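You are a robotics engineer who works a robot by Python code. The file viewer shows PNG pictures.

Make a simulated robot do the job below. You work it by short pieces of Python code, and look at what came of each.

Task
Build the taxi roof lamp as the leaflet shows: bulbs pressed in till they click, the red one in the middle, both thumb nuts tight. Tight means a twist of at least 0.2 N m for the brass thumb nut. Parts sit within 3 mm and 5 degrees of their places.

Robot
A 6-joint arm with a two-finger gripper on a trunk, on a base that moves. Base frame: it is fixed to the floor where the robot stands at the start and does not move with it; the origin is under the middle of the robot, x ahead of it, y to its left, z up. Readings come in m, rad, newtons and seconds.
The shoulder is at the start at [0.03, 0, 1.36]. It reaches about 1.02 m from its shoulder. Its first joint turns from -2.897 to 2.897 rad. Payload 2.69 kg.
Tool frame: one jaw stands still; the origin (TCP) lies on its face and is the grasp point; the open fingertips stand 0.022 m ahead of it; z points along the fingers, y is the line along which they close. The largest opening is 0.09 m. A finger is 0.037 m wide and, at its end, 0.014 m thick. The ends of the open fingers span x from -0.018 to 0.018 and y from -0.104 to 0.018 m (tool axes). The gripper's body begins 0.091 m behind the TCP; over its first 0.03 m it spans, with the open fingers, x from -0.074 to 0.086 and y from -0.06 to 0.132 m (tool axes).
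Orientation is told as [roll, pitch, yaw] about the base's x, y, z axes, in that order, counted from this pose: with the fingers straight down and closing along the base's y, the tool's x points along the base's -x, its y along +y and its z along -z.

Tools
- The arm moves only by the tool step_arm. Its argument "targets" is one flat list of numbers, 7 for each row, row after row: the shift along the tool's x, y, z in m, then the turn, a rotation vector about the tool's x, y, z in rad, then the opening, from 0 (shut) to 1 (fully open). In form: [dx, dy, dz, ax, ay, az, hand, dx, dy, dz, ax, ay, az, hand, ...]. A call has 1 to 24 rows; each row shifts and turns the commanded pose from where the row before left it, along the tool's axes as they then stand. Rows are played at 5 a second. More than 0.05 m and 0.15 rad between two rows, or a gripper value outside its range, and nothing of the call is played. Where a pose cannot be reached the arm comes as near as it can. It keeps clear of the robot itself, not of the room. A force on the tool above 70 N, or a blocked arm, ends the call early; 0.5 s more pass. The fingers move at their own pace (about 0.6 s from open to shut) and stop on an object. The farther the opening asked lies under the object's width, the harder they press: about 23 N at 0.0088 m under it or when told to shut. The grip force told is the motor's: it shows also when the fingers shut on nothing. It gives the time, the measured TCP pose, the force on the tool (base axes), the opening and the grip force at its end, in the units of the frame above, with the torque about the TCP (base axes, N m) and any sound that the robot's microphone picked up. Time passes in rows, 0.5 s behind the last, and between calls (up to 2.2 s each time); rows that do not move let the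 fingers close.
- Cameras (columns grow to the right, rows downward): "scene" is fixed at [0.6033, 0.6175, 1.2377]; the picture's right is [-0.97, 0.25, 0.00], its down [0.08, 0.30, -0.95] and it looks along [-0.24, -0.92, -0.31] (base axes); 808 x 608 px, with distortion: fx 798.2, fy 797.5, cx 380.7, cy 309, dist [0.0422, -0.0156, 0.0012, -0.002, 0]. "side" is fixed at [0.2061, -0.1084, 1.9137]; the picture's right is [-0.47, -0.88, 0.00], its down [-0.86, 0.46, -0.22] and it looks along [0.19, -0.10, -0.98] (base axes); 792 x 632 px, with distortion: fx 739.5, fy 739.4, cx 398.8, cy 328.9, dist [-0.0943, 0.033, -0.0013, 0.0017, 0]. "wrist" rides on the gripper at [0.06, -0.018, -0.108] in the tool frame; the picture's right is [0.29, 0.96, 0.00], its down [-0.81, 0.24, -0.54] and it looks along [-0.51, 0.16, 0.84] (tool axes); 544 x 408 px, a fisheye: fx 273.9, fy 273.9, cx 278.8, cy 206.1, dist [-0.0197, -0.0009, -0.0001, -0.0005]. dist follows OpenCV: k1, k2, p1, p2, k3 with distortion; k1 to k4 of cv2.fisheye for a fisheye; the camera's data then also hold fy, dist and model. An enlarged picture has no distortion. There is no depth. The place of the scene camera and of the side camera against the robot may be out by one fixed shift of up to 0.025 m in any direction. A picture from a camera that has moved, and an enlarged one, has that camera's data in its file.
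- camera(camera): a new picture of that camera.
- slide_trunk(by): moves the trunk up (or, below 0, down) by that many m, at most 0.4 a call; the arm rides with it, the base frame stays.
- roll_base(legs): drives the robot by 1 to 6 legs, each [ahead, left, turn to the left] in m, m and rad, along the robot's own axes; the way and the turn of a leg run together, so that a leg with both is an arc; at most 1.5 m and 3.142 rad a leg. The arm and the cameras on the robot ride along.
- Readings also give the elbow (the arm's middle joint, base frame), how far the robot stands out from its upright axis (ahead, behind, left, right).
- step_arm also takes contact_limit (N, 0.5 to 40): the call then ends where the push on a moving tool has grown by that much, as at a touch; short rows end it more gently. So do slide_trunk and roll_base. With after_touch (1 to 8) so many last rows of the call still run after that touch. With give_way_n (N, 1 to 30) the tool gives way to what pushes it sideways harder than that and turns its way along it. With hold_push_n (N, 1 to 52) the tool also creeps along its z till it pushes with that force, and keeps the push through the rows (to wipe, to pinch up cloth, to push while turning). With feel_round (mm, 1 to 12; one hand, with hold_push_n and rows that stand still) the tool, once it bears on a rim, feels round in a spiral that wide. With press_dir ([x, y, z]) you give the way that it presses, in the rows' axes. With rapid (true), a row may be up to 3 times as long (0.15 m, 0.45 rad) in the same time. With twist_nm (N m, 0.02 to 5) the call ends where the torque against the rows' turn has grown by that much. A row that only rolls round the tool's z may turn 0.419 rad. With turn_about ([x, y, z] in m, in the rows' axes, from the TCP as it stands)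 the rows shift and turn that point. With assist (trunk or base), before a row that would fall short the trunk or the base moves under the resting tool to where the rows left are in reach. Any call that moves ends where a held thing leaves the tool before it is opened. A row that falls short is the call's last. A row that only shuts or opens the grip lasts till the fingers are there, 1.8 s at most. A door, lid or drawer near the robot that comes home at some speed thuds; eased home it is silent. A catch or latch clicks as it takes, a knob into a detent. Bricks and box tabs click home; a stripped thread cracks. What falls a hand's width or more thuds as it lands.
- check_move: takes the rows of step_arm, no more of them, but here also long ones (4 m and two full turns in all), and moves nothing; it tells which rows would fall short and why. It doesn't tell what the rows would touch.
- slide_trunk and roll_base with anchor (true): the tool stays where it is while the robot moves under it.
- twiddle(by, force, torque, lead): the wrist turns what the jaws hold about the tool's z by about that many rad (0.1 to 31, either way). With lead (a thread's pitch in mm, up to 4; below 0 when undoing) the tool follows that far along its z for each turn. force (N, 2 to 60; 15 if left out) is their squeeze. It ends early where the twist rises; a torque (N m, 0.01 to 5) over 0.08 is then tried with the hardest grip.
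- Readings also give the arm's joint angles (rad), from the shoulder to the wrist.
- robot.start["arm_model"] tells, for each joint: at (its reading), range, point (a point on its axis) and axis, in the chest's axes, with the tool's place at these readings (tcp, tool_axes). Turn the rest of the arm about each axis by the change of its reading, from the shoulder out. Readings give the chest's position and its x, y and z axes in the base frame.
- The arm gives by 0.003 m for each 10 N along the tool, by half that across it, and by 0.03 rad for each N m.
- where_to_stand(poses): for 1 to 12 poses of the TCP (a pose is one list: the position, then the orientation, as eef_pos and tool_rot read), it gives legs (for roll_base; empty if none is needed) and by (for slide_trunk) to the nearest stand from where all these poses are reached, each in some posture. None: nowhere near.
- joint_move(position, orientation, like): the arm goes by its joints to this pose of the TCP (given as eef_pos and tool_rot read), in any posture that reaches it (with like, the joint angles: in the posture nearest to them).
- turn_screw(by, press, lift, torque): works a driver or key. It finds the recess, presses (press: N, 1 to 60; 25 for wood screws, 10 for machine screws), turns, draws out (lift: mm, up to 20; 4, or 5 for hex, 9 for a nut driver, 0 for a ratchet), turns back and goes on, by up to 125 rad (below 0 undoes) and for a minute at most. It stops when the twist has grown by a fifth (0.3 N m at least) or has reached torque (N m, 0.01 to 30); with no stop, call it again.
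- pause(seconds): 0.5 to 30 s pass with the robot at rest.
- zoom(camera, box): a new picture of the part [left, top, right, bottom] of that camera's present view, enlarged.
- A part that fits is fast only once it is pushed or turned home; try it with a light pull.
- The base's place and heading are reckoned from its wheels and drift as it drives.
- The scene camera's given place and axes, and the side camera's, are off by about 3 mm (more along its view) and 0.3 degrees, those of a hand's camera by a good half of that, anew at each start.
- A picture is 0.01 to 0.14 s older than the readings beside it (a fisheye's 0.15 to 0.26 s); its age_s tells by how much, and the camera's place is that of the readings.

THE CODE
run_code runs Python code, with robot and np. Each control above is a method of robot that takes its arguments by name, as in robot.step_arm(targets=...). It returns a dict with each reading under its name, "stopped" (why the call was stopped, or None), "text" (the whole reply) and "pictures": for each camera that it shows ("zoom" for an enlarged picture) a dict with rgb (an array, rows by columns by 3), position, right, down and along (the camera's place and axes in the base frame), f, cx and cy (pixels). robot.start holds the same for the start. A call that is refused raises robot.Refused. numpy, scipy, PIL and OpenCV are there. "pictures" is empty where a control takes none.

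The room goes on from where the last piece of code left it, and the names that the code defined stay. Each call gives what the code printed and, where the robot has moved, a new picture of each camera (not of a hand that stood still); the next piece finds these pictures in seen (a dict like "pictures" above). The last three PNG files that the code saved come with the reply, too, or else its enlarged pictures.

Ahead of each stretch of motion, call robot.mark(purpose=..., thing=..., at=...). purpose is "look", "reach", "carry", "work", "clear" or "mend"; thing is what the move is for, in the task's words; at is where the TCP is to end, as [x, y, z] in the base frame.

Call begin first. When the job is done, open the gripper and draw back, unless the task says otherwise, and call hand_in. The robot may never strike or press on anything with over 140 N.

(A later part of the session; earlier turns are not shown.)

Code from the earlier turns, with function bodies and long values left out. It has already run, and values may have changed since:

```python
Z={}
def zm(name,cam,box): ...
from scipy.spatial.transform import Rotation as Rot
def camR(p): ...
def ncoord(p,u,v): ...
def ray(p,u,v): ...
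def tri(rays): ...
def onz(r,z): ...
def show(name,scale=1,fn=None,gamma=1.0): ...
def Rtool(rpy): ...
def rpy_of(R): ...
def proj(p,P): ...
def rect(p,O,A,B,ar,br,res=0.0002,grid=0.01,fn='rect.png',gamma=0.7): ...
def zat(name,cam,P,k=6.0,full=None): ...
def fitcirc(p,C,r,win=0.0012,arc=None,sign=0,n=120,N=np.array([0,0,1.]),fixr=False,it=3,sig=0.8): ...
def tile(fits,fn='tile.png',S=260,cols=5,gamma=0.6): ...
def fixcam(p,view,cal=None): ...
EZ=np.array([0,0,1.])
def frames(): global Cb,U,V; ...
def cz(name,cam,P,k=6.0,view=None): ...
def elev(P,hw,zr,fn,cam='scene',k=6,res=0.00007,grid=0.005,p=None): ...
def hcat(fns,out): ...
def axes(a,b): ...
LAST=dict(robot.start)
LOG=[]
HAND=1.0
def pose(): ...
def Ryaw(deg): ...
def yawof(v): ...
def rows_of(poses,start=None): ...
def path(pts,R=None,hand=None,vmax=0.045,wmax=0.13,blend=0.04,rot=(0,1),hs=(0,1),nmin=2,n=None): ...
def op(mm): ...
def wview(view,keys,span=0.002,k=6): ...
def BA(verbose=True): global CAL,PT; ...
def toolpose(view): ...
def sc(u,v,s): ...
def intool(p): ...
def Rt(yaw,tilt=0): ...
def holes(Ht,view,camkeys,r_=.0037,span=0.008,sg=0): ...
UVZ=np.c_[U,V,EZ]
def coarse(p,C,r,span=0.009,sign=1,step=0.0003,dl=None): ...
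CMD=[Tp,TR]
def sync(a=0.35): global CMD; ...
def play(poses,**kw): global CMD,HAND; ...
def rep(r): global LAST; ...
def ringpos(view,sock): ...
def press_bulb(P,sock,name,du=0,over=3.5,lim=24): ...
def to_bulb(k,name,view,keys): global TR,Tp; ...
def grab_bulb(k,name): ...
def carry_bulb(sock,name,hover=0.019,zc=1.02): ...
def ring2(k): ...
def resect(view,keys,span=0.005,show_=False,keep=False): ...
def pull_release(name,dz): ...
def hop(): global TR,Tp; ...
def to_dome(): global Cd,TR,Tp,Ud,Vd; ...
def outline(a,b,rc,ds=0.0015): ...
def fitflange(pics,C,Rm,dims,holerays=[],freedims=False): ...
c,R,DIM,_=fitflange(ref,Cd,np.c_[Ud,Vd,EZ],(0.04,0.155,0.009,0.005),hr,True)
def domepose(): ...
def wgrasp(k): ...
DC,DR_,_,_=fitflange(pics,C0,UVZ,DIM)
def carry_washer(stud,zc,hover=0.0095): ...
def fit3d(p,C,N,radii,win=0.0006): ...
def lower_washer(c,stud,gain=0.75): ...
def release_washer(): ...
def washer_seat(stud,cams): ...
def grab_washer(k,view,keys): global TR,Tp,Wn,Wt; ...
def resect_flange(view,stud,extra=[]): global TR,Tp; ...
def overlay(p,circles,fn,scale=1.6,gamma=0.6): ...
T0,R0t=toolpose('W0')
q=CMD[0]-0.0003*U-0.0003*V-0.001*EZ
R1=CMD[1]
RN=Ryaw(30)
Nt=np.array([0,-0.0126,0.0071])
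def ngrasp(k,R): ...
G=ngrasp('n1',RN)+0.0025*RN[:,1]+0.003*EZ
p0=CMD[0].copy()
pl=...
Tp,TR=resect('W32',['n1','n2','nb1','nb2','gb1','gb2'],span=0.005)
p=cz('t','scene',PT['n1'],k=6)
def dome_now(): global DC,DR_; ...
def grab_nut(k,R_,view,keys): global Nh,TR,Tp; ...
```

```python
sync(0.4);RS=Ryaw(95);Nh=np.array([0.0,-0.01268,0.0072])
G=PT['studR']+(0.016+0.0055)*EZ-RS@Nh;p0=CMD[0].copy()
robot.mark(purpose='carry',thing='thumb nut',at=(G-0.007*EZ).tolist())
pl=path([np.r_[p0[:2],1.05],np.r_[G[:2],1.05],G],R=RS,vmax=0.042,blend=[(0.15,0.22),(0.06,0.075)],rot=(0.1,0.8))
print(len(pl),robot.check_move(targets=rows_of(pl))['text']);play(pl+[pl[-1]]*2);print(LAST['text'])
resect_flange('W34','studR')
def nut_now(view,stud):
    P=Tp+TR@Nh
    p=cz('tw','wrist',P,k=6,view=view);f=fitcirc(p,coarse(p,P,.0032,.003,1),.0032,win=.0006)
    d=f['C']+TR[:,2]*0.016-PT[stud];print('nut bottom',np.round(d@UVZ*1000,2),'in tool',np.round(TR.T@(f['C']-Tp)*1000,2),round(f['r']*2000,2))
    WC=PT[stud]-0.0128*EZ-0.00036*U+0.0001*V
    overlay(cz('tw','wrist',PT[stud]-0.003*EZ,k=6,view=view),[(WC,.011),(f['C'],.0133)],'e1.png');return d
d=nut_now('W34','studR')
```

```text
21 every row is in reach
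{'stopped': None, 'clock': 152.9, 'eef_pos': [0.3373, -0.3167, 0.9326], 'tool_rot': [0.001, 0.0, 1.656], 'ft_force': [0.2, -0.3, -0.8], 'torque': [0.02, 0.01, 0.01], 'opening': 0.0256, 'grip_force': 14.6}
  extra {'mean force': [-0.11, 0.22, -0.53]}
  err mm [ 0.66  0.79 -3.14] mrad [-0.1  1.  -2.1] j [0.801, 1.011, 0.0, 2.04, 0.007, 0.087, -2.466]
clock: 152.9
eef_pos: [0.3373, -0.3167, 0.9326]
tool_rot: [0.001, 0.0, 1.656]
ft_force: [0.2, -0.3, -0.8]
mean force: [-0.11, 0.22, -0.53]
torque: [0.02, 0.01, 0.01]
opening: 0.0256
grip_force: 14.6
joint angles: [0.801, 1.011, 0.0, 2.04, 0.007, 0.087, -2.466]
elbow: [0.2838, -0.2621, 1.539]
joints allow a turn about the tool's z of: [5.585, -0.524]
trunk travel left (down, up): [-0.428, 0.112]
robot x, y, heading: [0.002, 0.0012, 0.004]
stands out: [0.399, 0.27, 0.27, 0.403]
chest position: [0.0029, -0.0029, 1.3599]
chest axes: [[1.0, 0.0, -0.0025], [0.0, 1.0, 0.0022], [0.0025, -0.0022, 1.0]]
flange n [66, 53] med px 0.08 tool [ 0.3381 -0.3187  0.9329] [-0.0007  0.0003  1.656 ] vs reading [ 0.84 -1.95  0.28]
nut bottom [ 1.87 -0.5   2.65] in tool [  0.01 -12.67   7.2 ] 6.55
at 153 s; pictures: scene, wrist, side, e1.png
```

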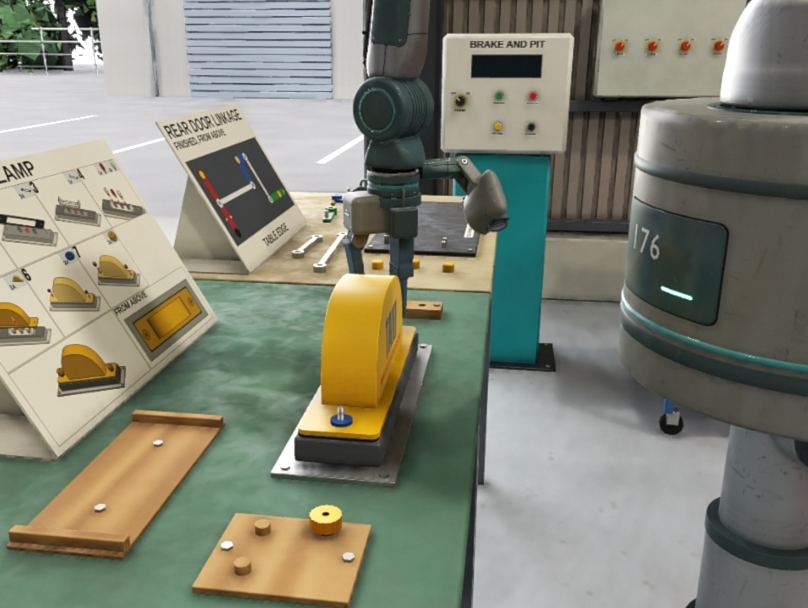

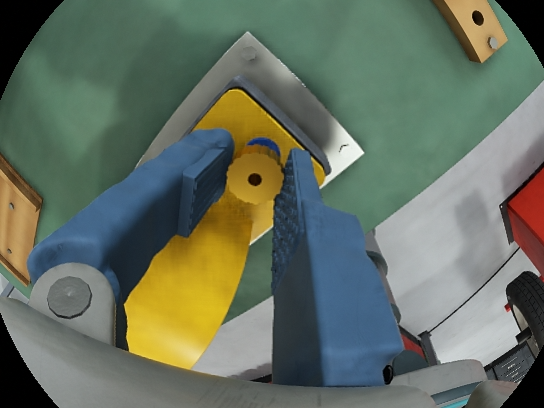

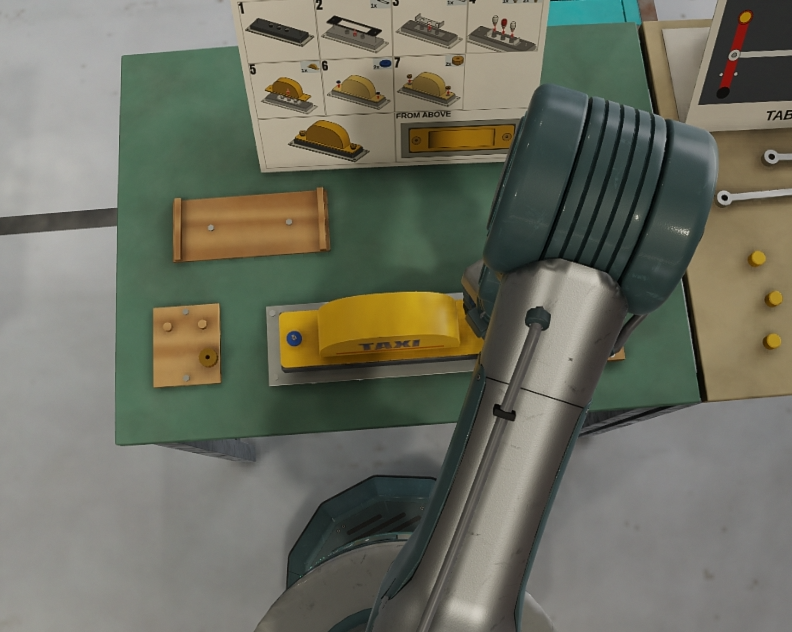

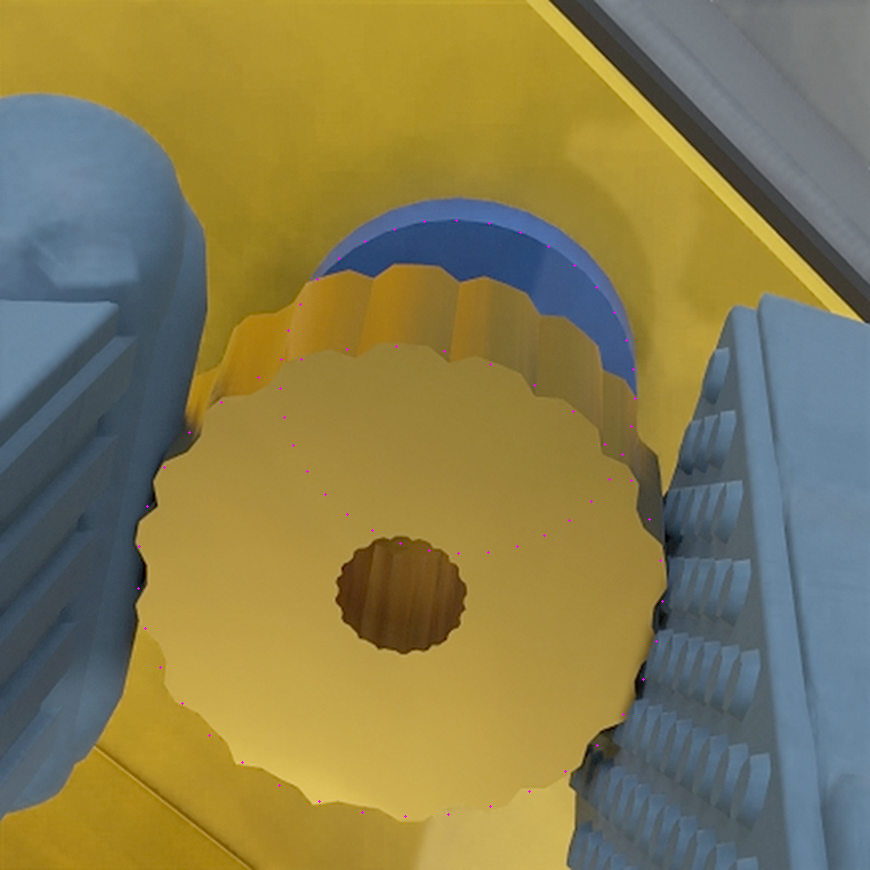

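```python
sync(0.3)
G=Tp-np.r_[d[:2]*0.9,d[2]]
robot.mark(purpose='carry',thing='thumb nut',at=(G-0.002*EZ).tolist())
r=play([(G+z/1000*EZ,RS,HAND) for z in(2.2,1.2,0.2,-0.6,-1.3,-2,-2.7,-3.4,-4.1)],contact_limit=3)
resect_flange('W35','studR');d=nut_now('W35','studR')
```

```text
{'stopped': None, 'clock': 155.2, 'eef_pos': [0.3369, -0.317, 0.9269], 'tool_rot': [0.001, 0.0, 1.656], 'ft_force': [-0.7, 0.3, 0.0], 'torque': [-0.01, 0.01, 0.03], 'opening': 0.0256, 'grip_force': 15.2}
  err mm [0.12 0.57 0.77] mrad [-0.1  1.  -2.1] j [0.803, 1.026, 0.0, 2.033, 0.005, 0.079, -2.464]
flange n [69, 53] med px 0.1 tool [ 0.3371 -0.3172  0.9276] [-0.0008 -0.0003  1.6563] vs reading [ 0.17 -0.24  0.72]
nut bottom [ 0.31  0.38 -2.6 ] in tool [  0.01 -12.66   7.2 ] 6.54
at 155 s; pictures: scene, wrist, side, e1.png
```

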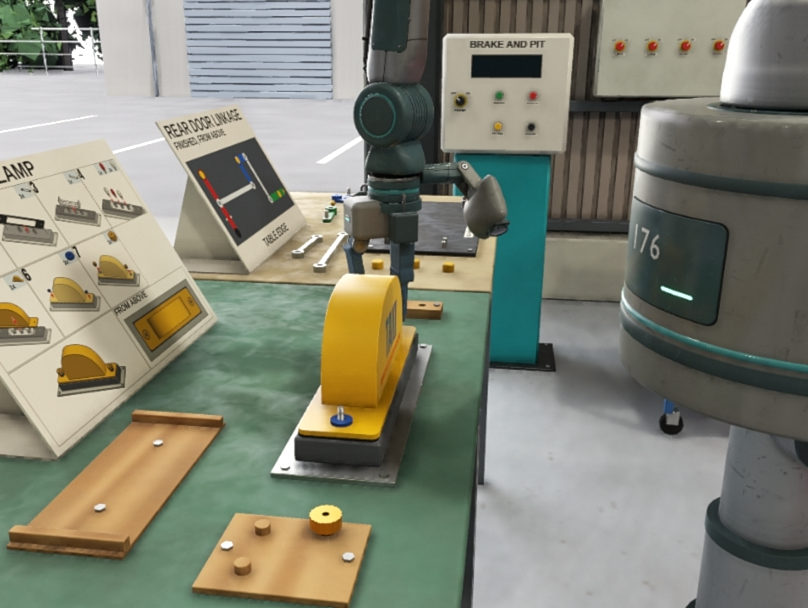

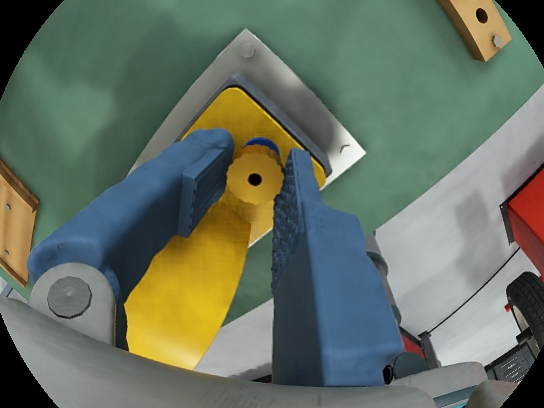

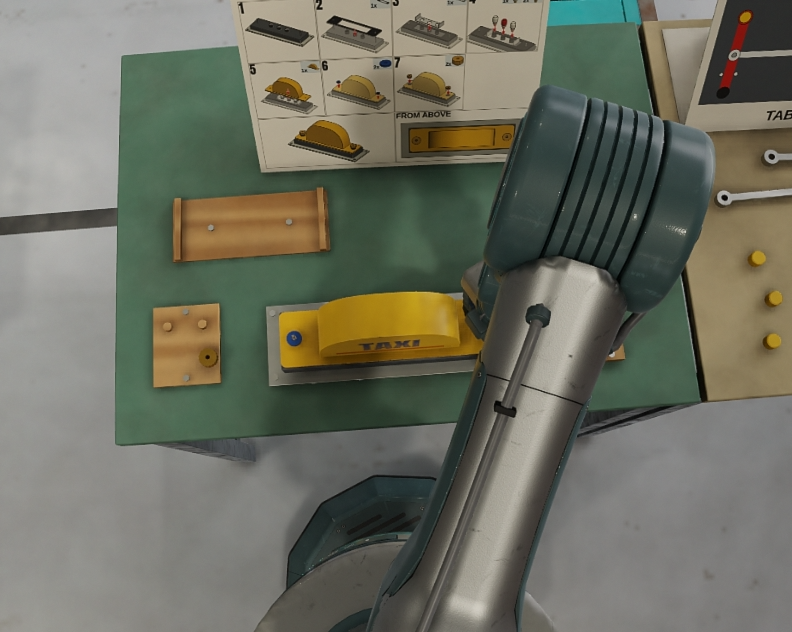

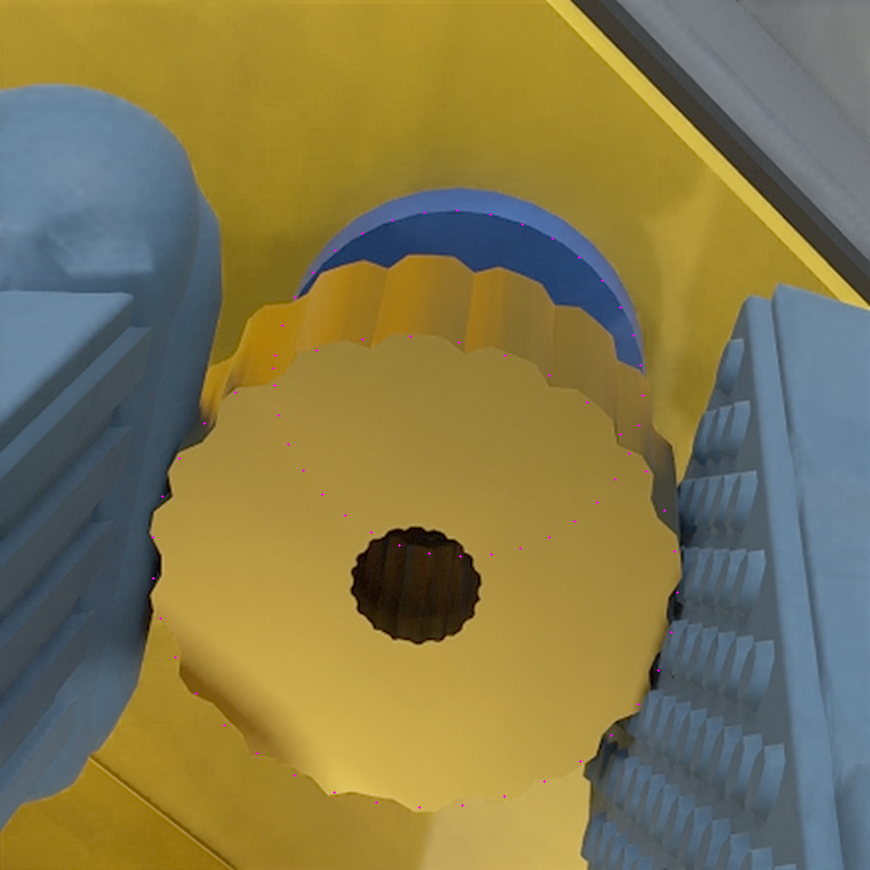

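```python
p=CMD[0].copy()
robot.mark(purpose='carry',thing='thumb nut',at=(p-0.002*EZ).tolist())
r=play([(p-z/1000*EZ,RS,HAND) for z in(0.6,1.2,1.8,2.4,3.0,3.6,4.2)],contact_limit=2.5)
resect_flange('W35','studR');d=nut_now('W35','studR')
```

```text
{'stopped': None, 'clock': 156.8, 'eef_pos': [0.3362, -0.3165, 0.9243], 'tool_rot': [0.001, 0.0, 1.656], 'ft_force': [0.2, -1.3, -0.1], 'torque': [0.0, 0.01, -0.02], 'opening': 0.0256, 'grip_force': 15.4}
  err mm [-0.58  1.07  2.37] mrad [-0.1  1.  -2.1] j [0.803, 1.031, 0.0, 2.033, 0.005, 0.073, -2.464]
flange n [68, 51] med px 0.09 tool [ 0.3365 -0.3169  0.9239] [-0.0013 -0.0007  1.6556] vs reading [ 0.33 -0.36 -0.39]
nut bottom [-0.32  0.52 -6.31] in tool [  0.   -12.66   7.2 ] 6.55
at 157 s; pictures: scene, wrist, side, e1.png
```

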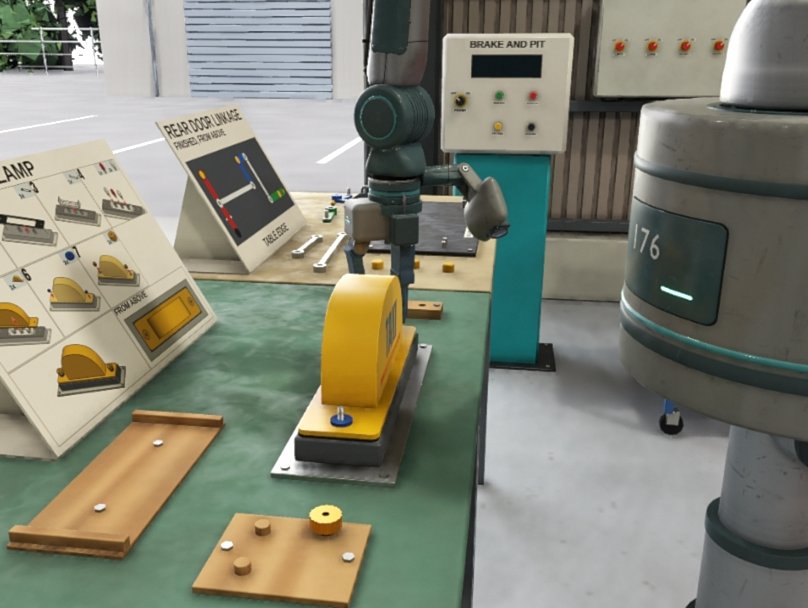

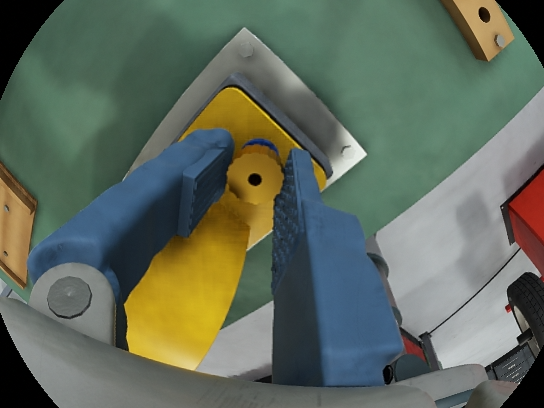

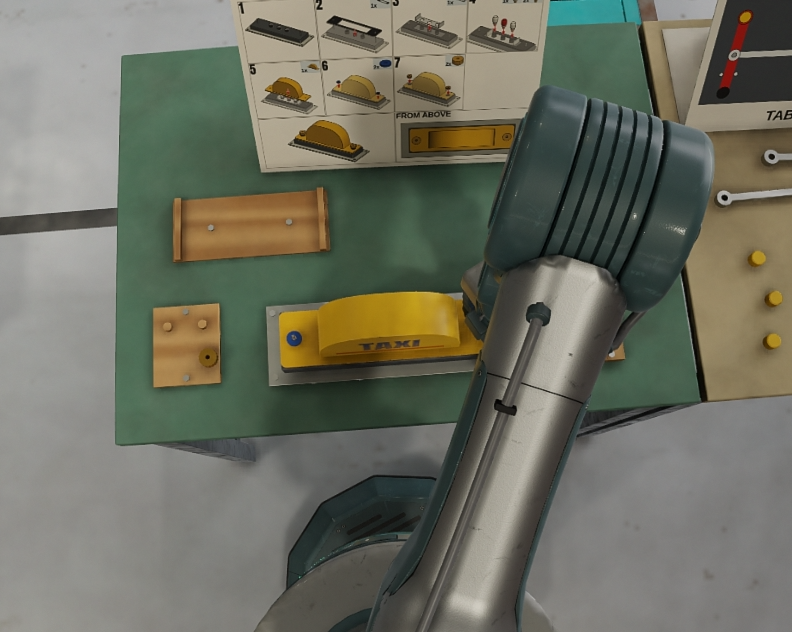

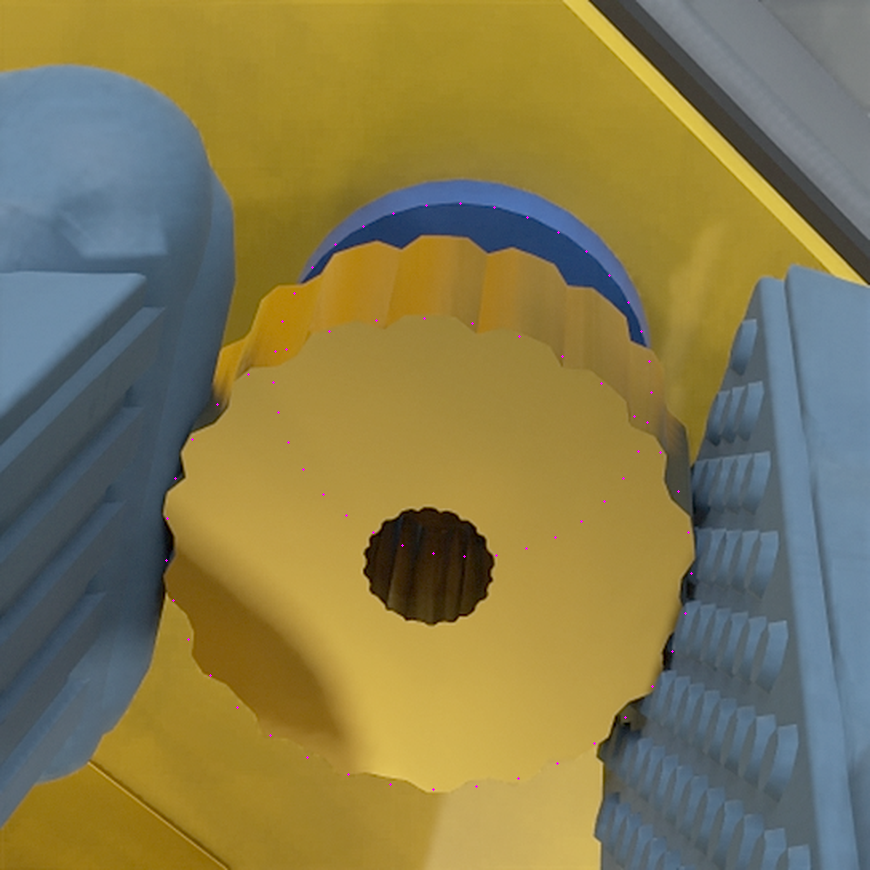

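```python
p=CMD[0]-0.0003*V+0.0002*U
robot.mark(purpose='carry',thing='thumb nut',at=(p-0.003*EZ).tolist())
r=play([(p-z/1000*EZ,RS,HAND) for z in np.arange(0.8,8.1,0.8)],contact_limit=2.5)
resect_flange('W35','studR');d=nut_now('W35','studR')
```

```text
{'stopped': "stopped in row 3: the force on the tool changed by as much as was asked; the commanded pose now lies on the row's line, as far along as the tool got", 'clock': 157.9, 'eef_pos': [0.3359, -0.3176, 0.9215], 'tool_rot': [0.002, -0.002, 1.658], 'ft_force': [1.3, 2.0, 0.3], 'torque': [0.08, 0.13, 0.02], 'opening': 0.025, 'grip_force': 14.2}
  err mm [0. 0. 0.] mrad [ 1.8  2.2 -0.1] j [0.803, 1.038, 0.0, 2.026, 0.0, 0.077, -2.463]
flange n [65, 48] med px 0.11 tool [ 0.3367 -0.3172  0.9214] [ 0.0012 -0.0027  1.6572] vs reading [ 0.75  0.37 -0.07]
nut bottom [ 0.06 -0.2  -8.82] in tool [  0.51 -12.62   7.2 ] 6.52
at 158 s; pictures: scene, wrist, side, e1.png
```

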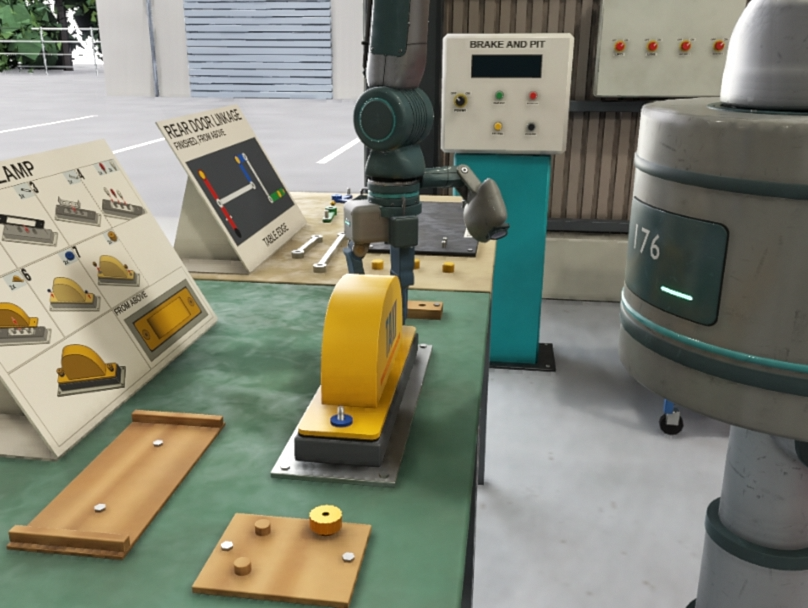

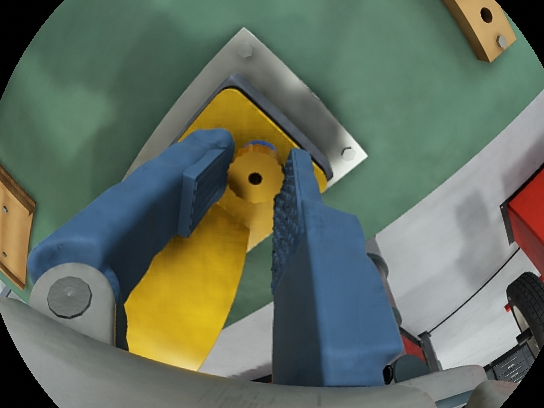

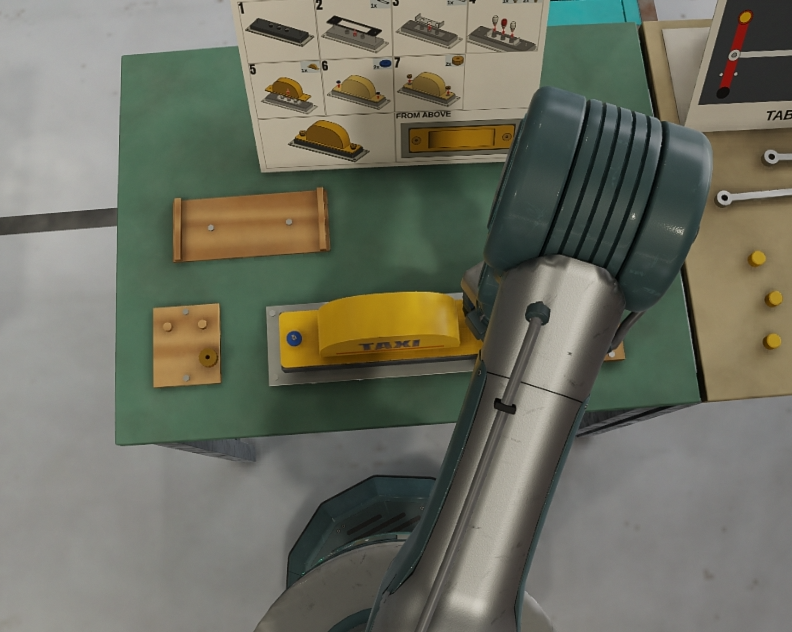

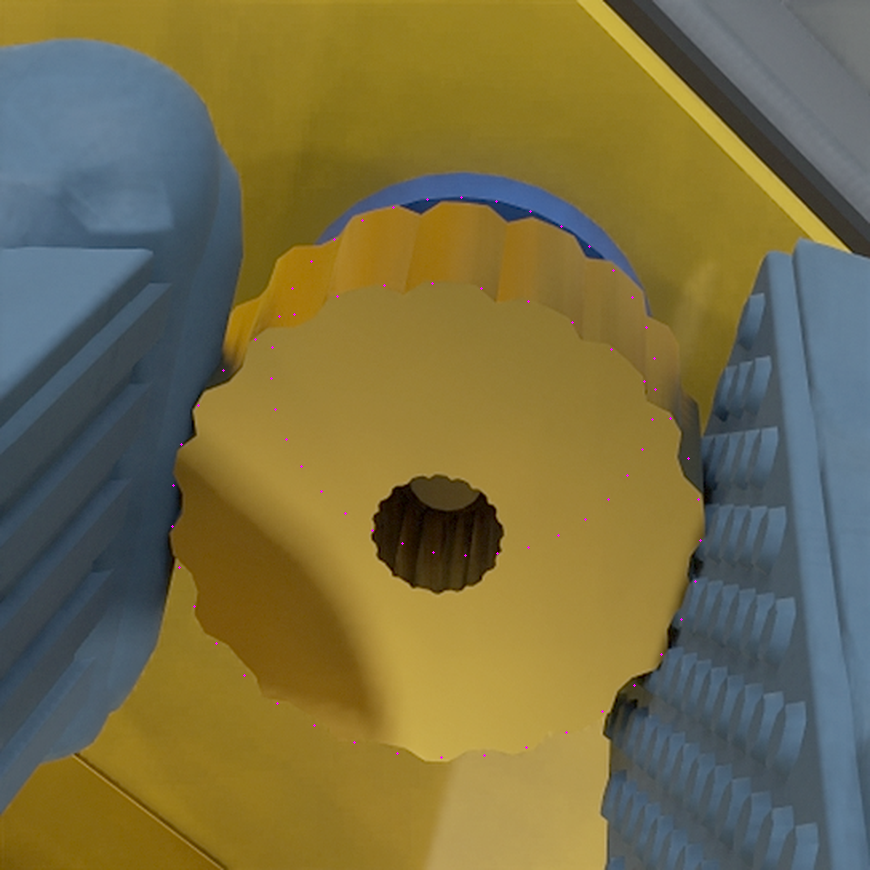

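```python
robot.mark(purpose='work',thing='thumb nut',at=(Tp-0.004*EZ).tolist())
r=rep(robot.twiddle(by=0.8,force=15,torque=0.3,lead=1.0));print(r['text'])
def nut_state(view,stud):
    global Tp,TR
    resect_flange(view,stud)
    P=Tp+TR@np.array([0,-0.0126,0.0072]);P[:2]=PT[stud][:2]
    p=cz('tw','wrist',P,k=6,view=view);f=fitcirc(p,coarse(p,P,.0032,.004,1),.0032,win=.0006)
    o,dd=ray(p,*f['uv']);t=((PT[stud]-o)[:2]@dd[:2])/(dd[:2]@dd[:2]);Q=o+t*dd
    print('nut top over stud tip',np.round((Q-PT[stud])@UVZ*1000,2),'(home 3.2) in tool',np.round(TR.T@(Q-Tp)*1000,2),'yaw',round(np.degrees(rpy_of(TR)[2]),1))
    overlay(p,[(Q,.0133),(Q,.0032)],'e1.png',scale=1.3);return Q
Q=nut_state('W36','studR')
```

```text
{'stopped': None, 'clock': 161.2, 'eef_pos': [0.3382, -0.311, 0.9203], 'tool_rot': [0.005, -0.002, 0.864], 'ft_force': [-3.2, 3.7, 0.7], 'torque': [0.04, 0.01, 0.04], 'opening': 0.0392, 'grip_force': 0.0}
  extra {'mean force': [-0.29, 7.12, 0.93], 'fingers rolled': 0.803, 'strokes': 1}
clock: 161.2
eef_pos: [0.3382, -0.311, 0.9203]
tool_rot: [0.005, -0.002, 0.864]
ft_force: [-3.2, 3.7, 0.7]
mean force: [-0.29, 7.12, 0.93]
torque: [0.04, 0.01, 0.04]
opening: 0.0392
grip_force: 0.0
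joint angles: [0.792, 1.04, 0.0, 2.03, 0.033, 0.077, -1.689]
elbow: [0.29, -0.2597, 1.5287]
trunk travel left (down, up): [-0.428, 0.112]
robot x, y, heading: [0.0019, 0.0011, 0.004]
stands out: [0.399, 0.27, 0.27, 0.394]
chest position: [0.0037, -0.0013, 1.3586]
chest axes: [[1.0, -0.0003, -0.0021], [0.0003, 1.0, 0.0016], [0.0021, -0.0016, 1.0]]
fingers rolled: 0.803
strokes: 1
flange n [35, 69] med px 0.09 tool [ 0.3377 -0.3109  0.921 ] [ 0.0048 -0.0033  0.8641] vs reading [-0.48  0.12  0.69]
nut top over stud tip [-0.01  0.    6.58] (home 3.2) in tool [ -3.29 -12.38   7.32] yaw 49.5
at 161 s; pictures: scene, wrist, side, e1.png
```

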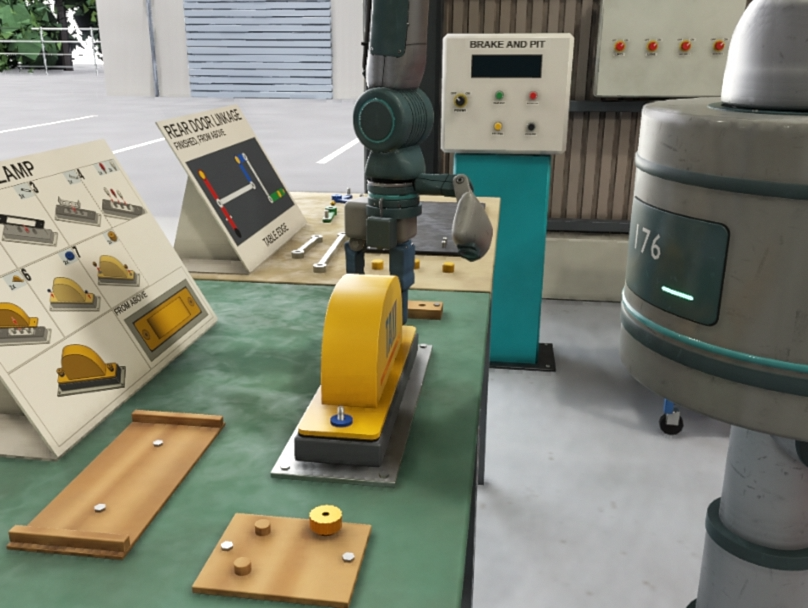

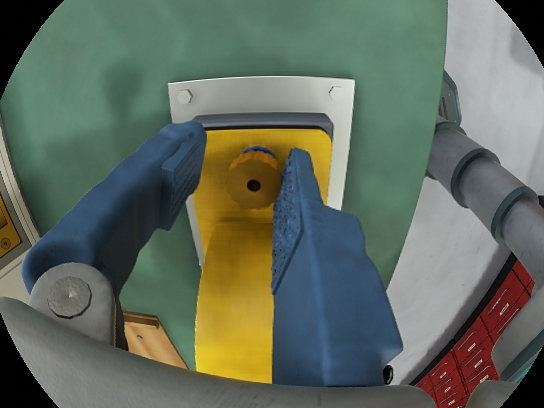

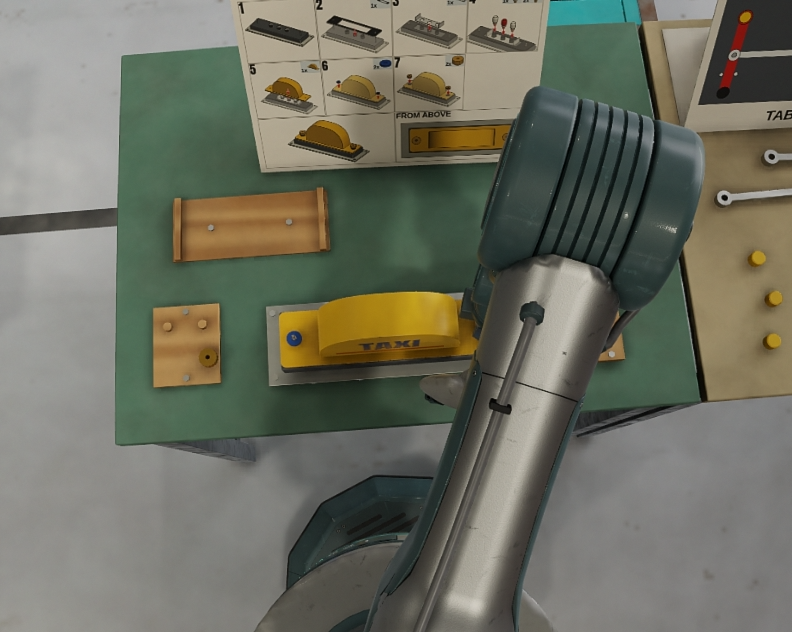

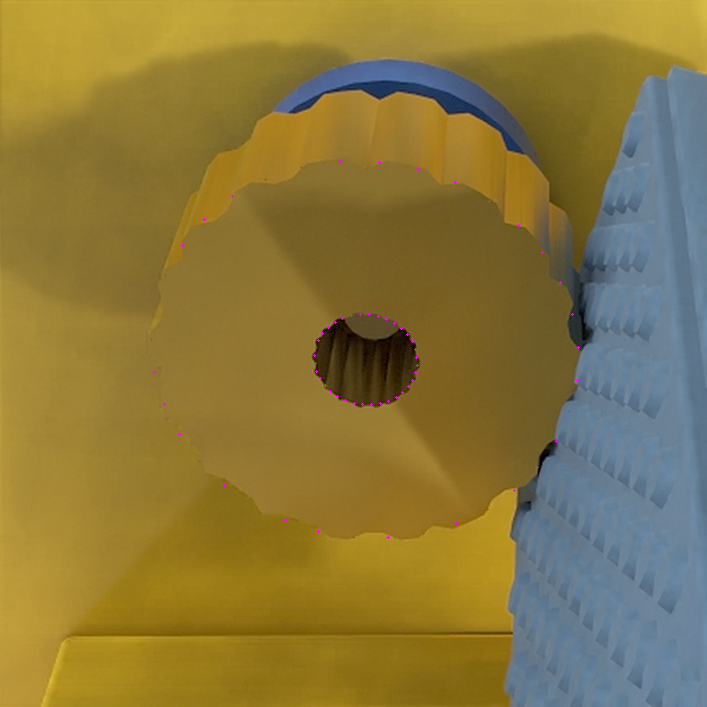

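```python
def roll(deg,about,wmax=0.40,ramp=True,**kw):
    # deg>0: clockwise from above (tightening); about: tool-frame point
    global CMD
    a=np.radians(deg);n=max(1,int(np.ceil(abs(a)/wmax+(0.8 if ramp else 0))))
    wts=np.ones(n)
    if ramp and n>2: wts[0]=wts[-1]=0.6
    st=a*wts/wts.sum();rows=[]
    for s in st: rows+=[0,0,0,0,0,float(s),float(HAND)]
    y0=LAST['tool_rot'][2]
    r=robot.step_arm(targets=rows,turn_about=[float(x) for x in about],**kw);rep(r)
    if r['stopped']: a=-(r['tool_rot'][2]-y0)
    c=CMD[0]+CMD[1]@about;R=CMD[1]@Rot.from_rotvec([0,0,a]).as_matrix();CMD=[c-R@about,R];return r
def twist(r,stud):
    f=np.array(r['ft_force']);t=np.array(r['torque']);arm=-Rtool(r['tool_rot'])@np.array([0,-0.0126,0]);return float((t+np.cross(arm,f))[2])
NG=np.array([0,-0.0126,0.0063]);NO=np.array([0,-0.0153,0.0063])
CMD=[Tp-np.r_[LAST['ft_force'][:2],0]*0.00015,Rot.from_rotvec(0.5*np.cross(TR[:,2],-EZ)).as_matrix()@TR];HAND=LAST['opening']/0.09
R_=Ryaw(49.5);NQ=Q.copy()
robot.mark(purpose='work',thing='thumb nut',at=(NQ-R_@NG-0.0034*EZ).tolist())
play([(NQ-R_@NO,R_,op(32))])
roll(49.5-103,NO)
Q=nut_state('W37','studR')
```

```text
{'stopped': None, 'clock': 162.0, 'eef_pos': [0.3386, -0.3079, 0.9197], 'tool_rot': [-0.003, -0.004, 0.856], 'ft_force': [0.2, 0.2, 0.8], 'torque': [0.02, 0.02, -0.01], 'opening': 0.0322, 'grip_force': 0.0}
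  err mm [ 0.98 -1.46 -0.22] mrad [ 1.1 -4.9 -7.9] j [0.787, 1.04, 0.0, 2.039, 0.101, 0.059, -1.744]
Traceback (most recent call last):
  File "code77", line 21, in <module>
    roll(49.5-103,NO)
    ~~~~^^^^^^^^^^^^^
  File "code77", line 11, in roll
    r=robot.step_arm(targets=rows,turn_about=[float(x) for x in about],**kw);rep(r)
Refused: row 1 steps farther than a row can; nothing moved
at 162 s; pictures: scene, wrist, side
```

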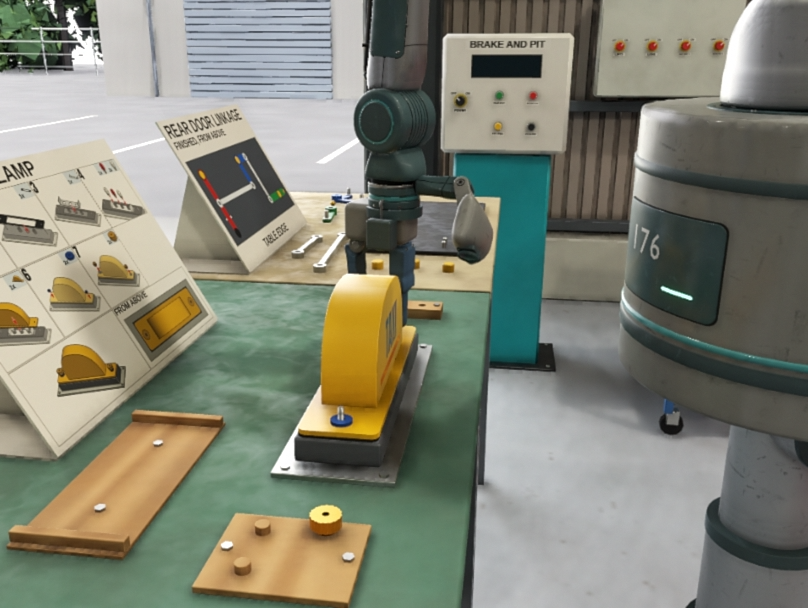

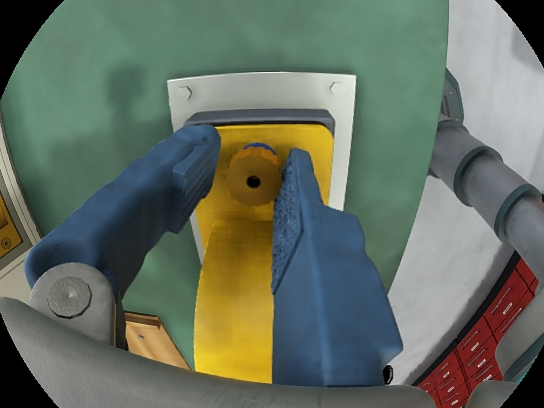

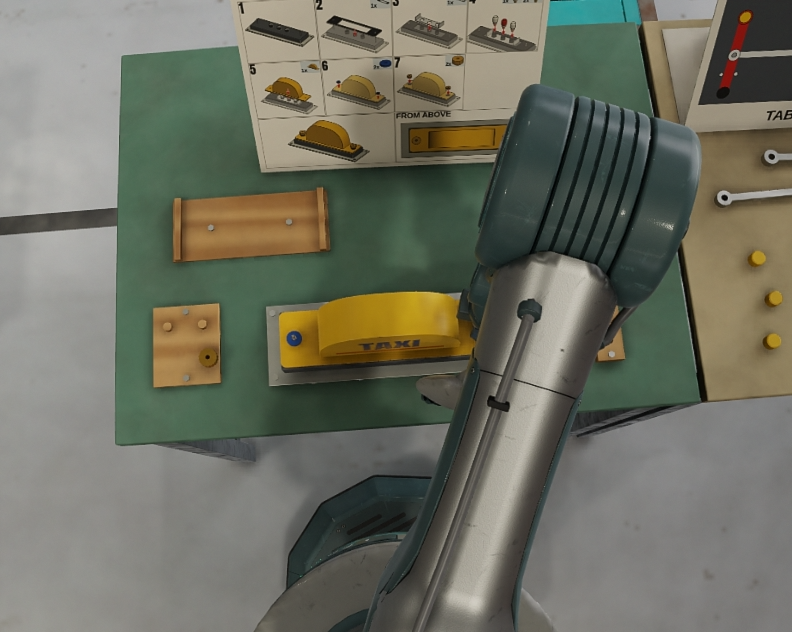

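```python
def ease(n):
    w=np.ones(n);w[0]=w[-1]=0.55 if n>3 else 1;return np.cumsum(w)/w.sum()
def nrows(deg,wmax): return max(2,int(np.ceil(abs(np.radians(deg))/wmax+0.9)))
def swing_back(Qn,y0,y1,opened=False):
    pl=[] if opened else [(CMD[0],CMD[1],op(31.5)),(Qn-Ryaw(y0)@(0.3*NG+0.7*NO),Ryaw(y0),op(31.5))]
    s=ease(nrows(y1-y0,0.147));h=HAND if opened else op(31.5)
    for i,t in enumerate(s):
        R=Ryaw(y0+(y1-y0)*t);N_=NO if i<len(s)-1 else 0.75*NG+0.25*NO
        pl.append((Qn-R@N_,R,h))
    return play(pl)
def stroke(Qn,y0,y1,grip=20.,wmax=0.147,tw=0.15,pitch=0.001):
    R=Ryaw(y0);pl=[(Qn-R@NG,R,op(26.5)),(Qn-R@NG,R,op(grip))];play(pl);pl=[]
    for t in ease(nrows(y1-y0,wmax)):
        R=Ryaw(y0+(y1-y0)*t);pl.append((Qn-pitch*(y0-y1)/360*t*EZ-R@NG,R,op(grip)))
    r=play(pl,twist_nm=tw);print('  twist',round(twist(r,None),3));return r
Q=nut_state('W37','studR');sync(0.4)
robot.mark(purpose='work',thing='thumb nut',at=(NQ-Ryaw(50)@NG-0.0034*EZ).tolist())
swing_back(NQ,49.5,103,opened=True)
Q=nut_state('W37','studR');print('cmd err',np.round((Tp-CMD[0])*1000,2))
if np.linalg.norm(Tp-CMD[0])<0.002:
    CMD[0]=0.5*(CMD[0]+Tp)
    r=stroke(NQ,103,8)
    Q=nut_state('W38','studR');print('cmd err',np.round((Tp-CMD[0])*1000,2))
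```

```text
flange n [26, 69] med px 0.11 tool [ 0.3389 -0.3083  0.9193] [-0.0028 -0.0052  0.8556] vs reading [ 0.34 -0.36 -0.35]
nut top over stud tip [-0.07  0.01  6.67] (home 3.2) in tool [ -0.61 -13.04   5.68] yaw 49.0
{'stopped': None, 'clock': 163.9, 'eef_pos': [0.3363, -0.3182, 0.9205], 'tool_rot': [-0.002, -0.004, 1.797], 'ft_force': [-0.4, 0.3, -0.1], 'torque': [-0.05, -0.03, -0.01], 'opening': 0.0322, 'grip_force': 0.1}
  err mm [-0.02  1.16  0.58] mrad [ 4.3 -1.1 -0.7] j [0.808, 1.042, 0.0, 2.023, 0.047, 0.077, -2.649]
flange n [61, 35] med px 0.24 tool [ 0.3353 -0.3183  0.9198] [ 0.0055 -0.0038  1.7552] vs reading [-1.02 -0.05 -0.69]
nut top over stud tip [0.12 0.1  6.4 ] (home 3.2) in tool [  0.73 -14.28   6.28] yaw 100.6
cmd err [-1.04  1.11 -0.11]
{'stopped': None, 'clock': 164.8, 'eef_pos': [0.3367, -0.3181, 0.9207], 'tool_rot': [-0.004, -0.005, 1.794], 'ft_force': [-2.4, 2.1, 1.1], 'torque': [0.0, 0.13, -0.01], 'opening': 0.0253, 'grip_force': 13.7}
  err mm [-0.28  1.11  0.78] mrad [ 5.8 -2.8 -3.7] j [0.806, 1.042, 0.0, 2.021, 0.059, 0.077, -2.66]
{'stopped': None, 'clock': 167.9, 'eef_pos': [0.3482, -0.3062, 0.9193], 'tool_rot': [-0.003, -0.001, 0.137], 'ft_force': [-1.9, -4.7, -0.5], 'torque': [-0.01, 0.08, 0.0], 'opening': 0.0245, 'grip_force': 11.3}
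  err mm [ 0.7  -2.3  -0.36] mrad [-2.8 -1.4 -2.6] j [0.764, 1.04, 0.0, 2.032, 0.003, 0.065, -0.904]
  twist 0.032
flange n [31, 65] med px 0.13 tool [ 0.3468 -0.3043  0.9197] [-0.0025 -0.0011  0.1378] vs reading [-1.44  1.86  0.41]
nut top over stud tip [-0.1   0.13  5.97] (home 3.2) in tool [ -0.8  -12.09   6.73] yaw 7.9
cmd err [-0.74 -0.44  0.06]
at 168 s; pictures: scene, wrist, side, e1.png
```

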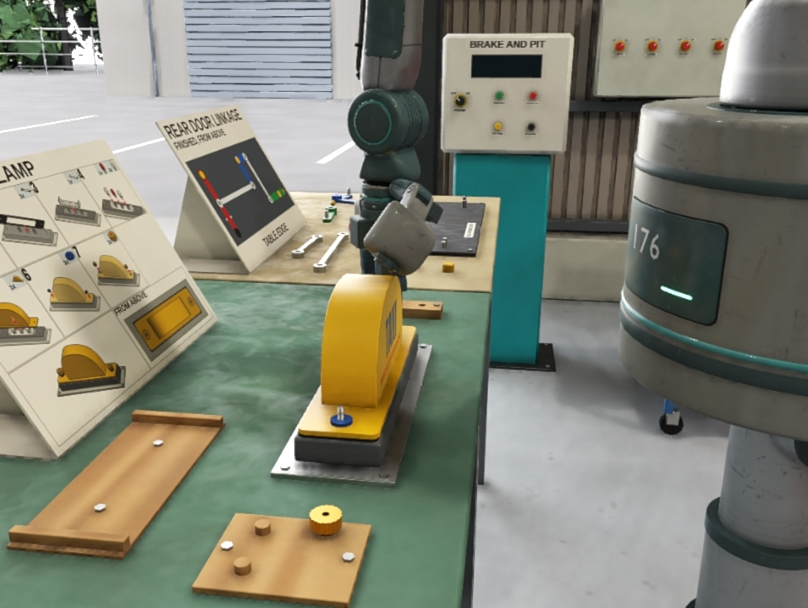

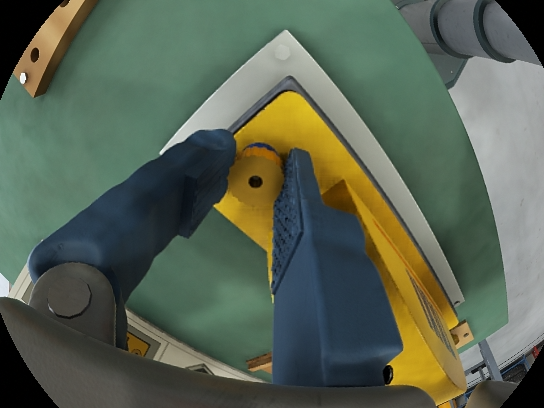

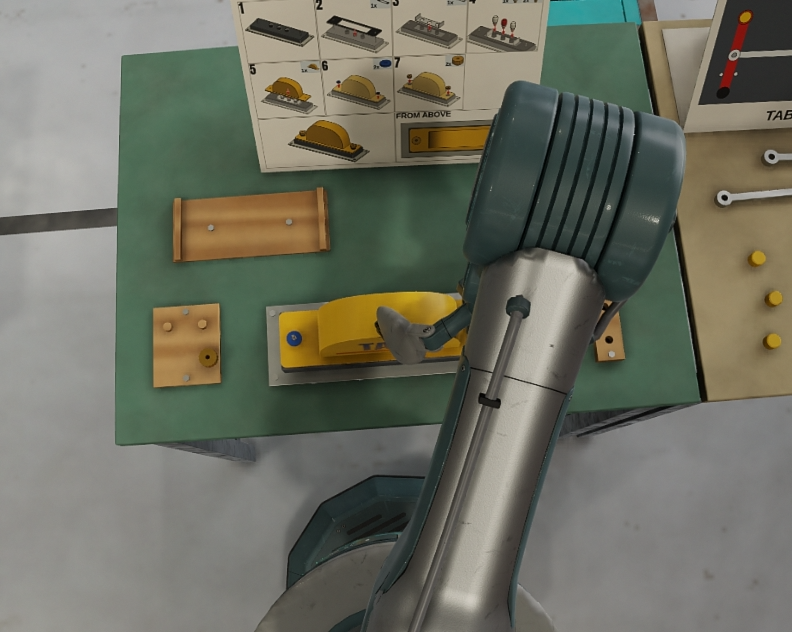

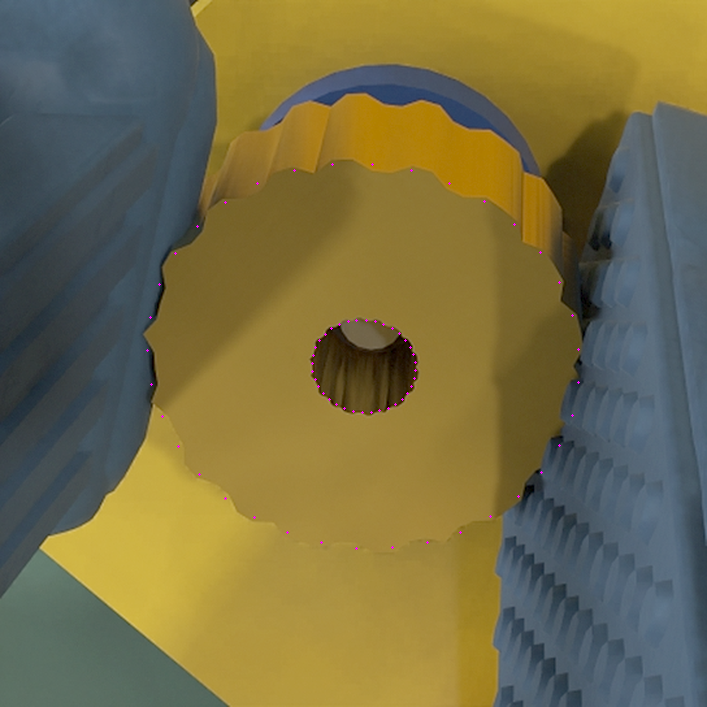

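```python
import io,contextlib
def run_nut(stud,y0,y1,nmax,Q,pitch=0.001):
    global NQ
    for i in range(nmax):
        NQ=np.r_[PT[stud][:2],Q[2]]
        buf=io.StringIO()
        with contextlib.redirect_stdout(buf):
            ycur=np.degrees(rpy_of(CMD[1])[2])
            r0=swing_back(NQ,ycur,y0)
            if r0['stopped'] or np.linalg.norm(r0['ft_force'])>8: r=r0;bad=True
            else: r=stroke(NQ,y0,y1,pitch=pitch);bad=False
            f0=np.array(LOG[-2]['ft_force']);Q=nut_state('W38',stud)
        f1=np.array(r['ft_force']);heard=[l['heard'] for l in LOG[-3:] if 'heard' in l]
        print(i,'t',r['clock'],'top',round((Q-PT[stud])[2]*1000,2),'in tool',np.round(TR.T@(Q-Tp)*1000,1),'back',r0['ft_force'],'f',f0,f1,'twist',round(twist(r,None),3),'yaw',round(np.degrees(r['tool_rot'][2]),1),r['opening'],heard,r['stopped'])
        if bad or r['stopped'] or heard or np.linalg.norm(f1)>14 or twist(r,None)>0.12: break
        CMD[0]=CMD[0]-np.r_[(f0+f1)[:2]*0.00004,0]+0.3*(Tp-CMD[0])[2]*EZ
    return Q
NG=np.array([0,-0.0124,0.0063])
robot.mark(purpose='work',thing='thumb nut',at=(PT['studR']+0.0032*EZ-Ryaw(50)@NG).tolist())
Q=run_nut('studR',103,8,4,Q)
```

```text
0 t 176.1 top 6.2 in tool [ -1.  -12.2   7.5] back [0.2, 0.6, 0.2] f [-0.6 -0.4  0.6] [ 1.1 -4.8  1.8] twist 0.034 yaw 7.8 0.0245 [] None
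1 t 185.6 top 5.62 in tool [  0.1 -12.2   6.9] back [0.2, -0.9, -0.4] f [ 0.5 -0.5  0.7] [ 5.9 -1.   0.4] twist 0.028 yaw 8.0 0.0246 [] None
2 t 195.0 top 5.33 in tool [ -0.7 -12.2   7.3] back [0.2, 0.9, 0.2] f [ 3.   0.4 -0.7] [ 6.8 -1.9 -0.2] twist 0.029 yaw 8.4 0.0243 [] None
3 t 205.0 top 5.09 in tool [ -0.5 -12.1   7. ] back [-0.2, 0.5, 0.0] f [ 3.3  1.  -0.2] [ 6.  -0.2 -0.2] twist -0.004 yaw 8.3 0.0243 [] None
at 205 s; pictures: scene, wrist, side, e1.png
```

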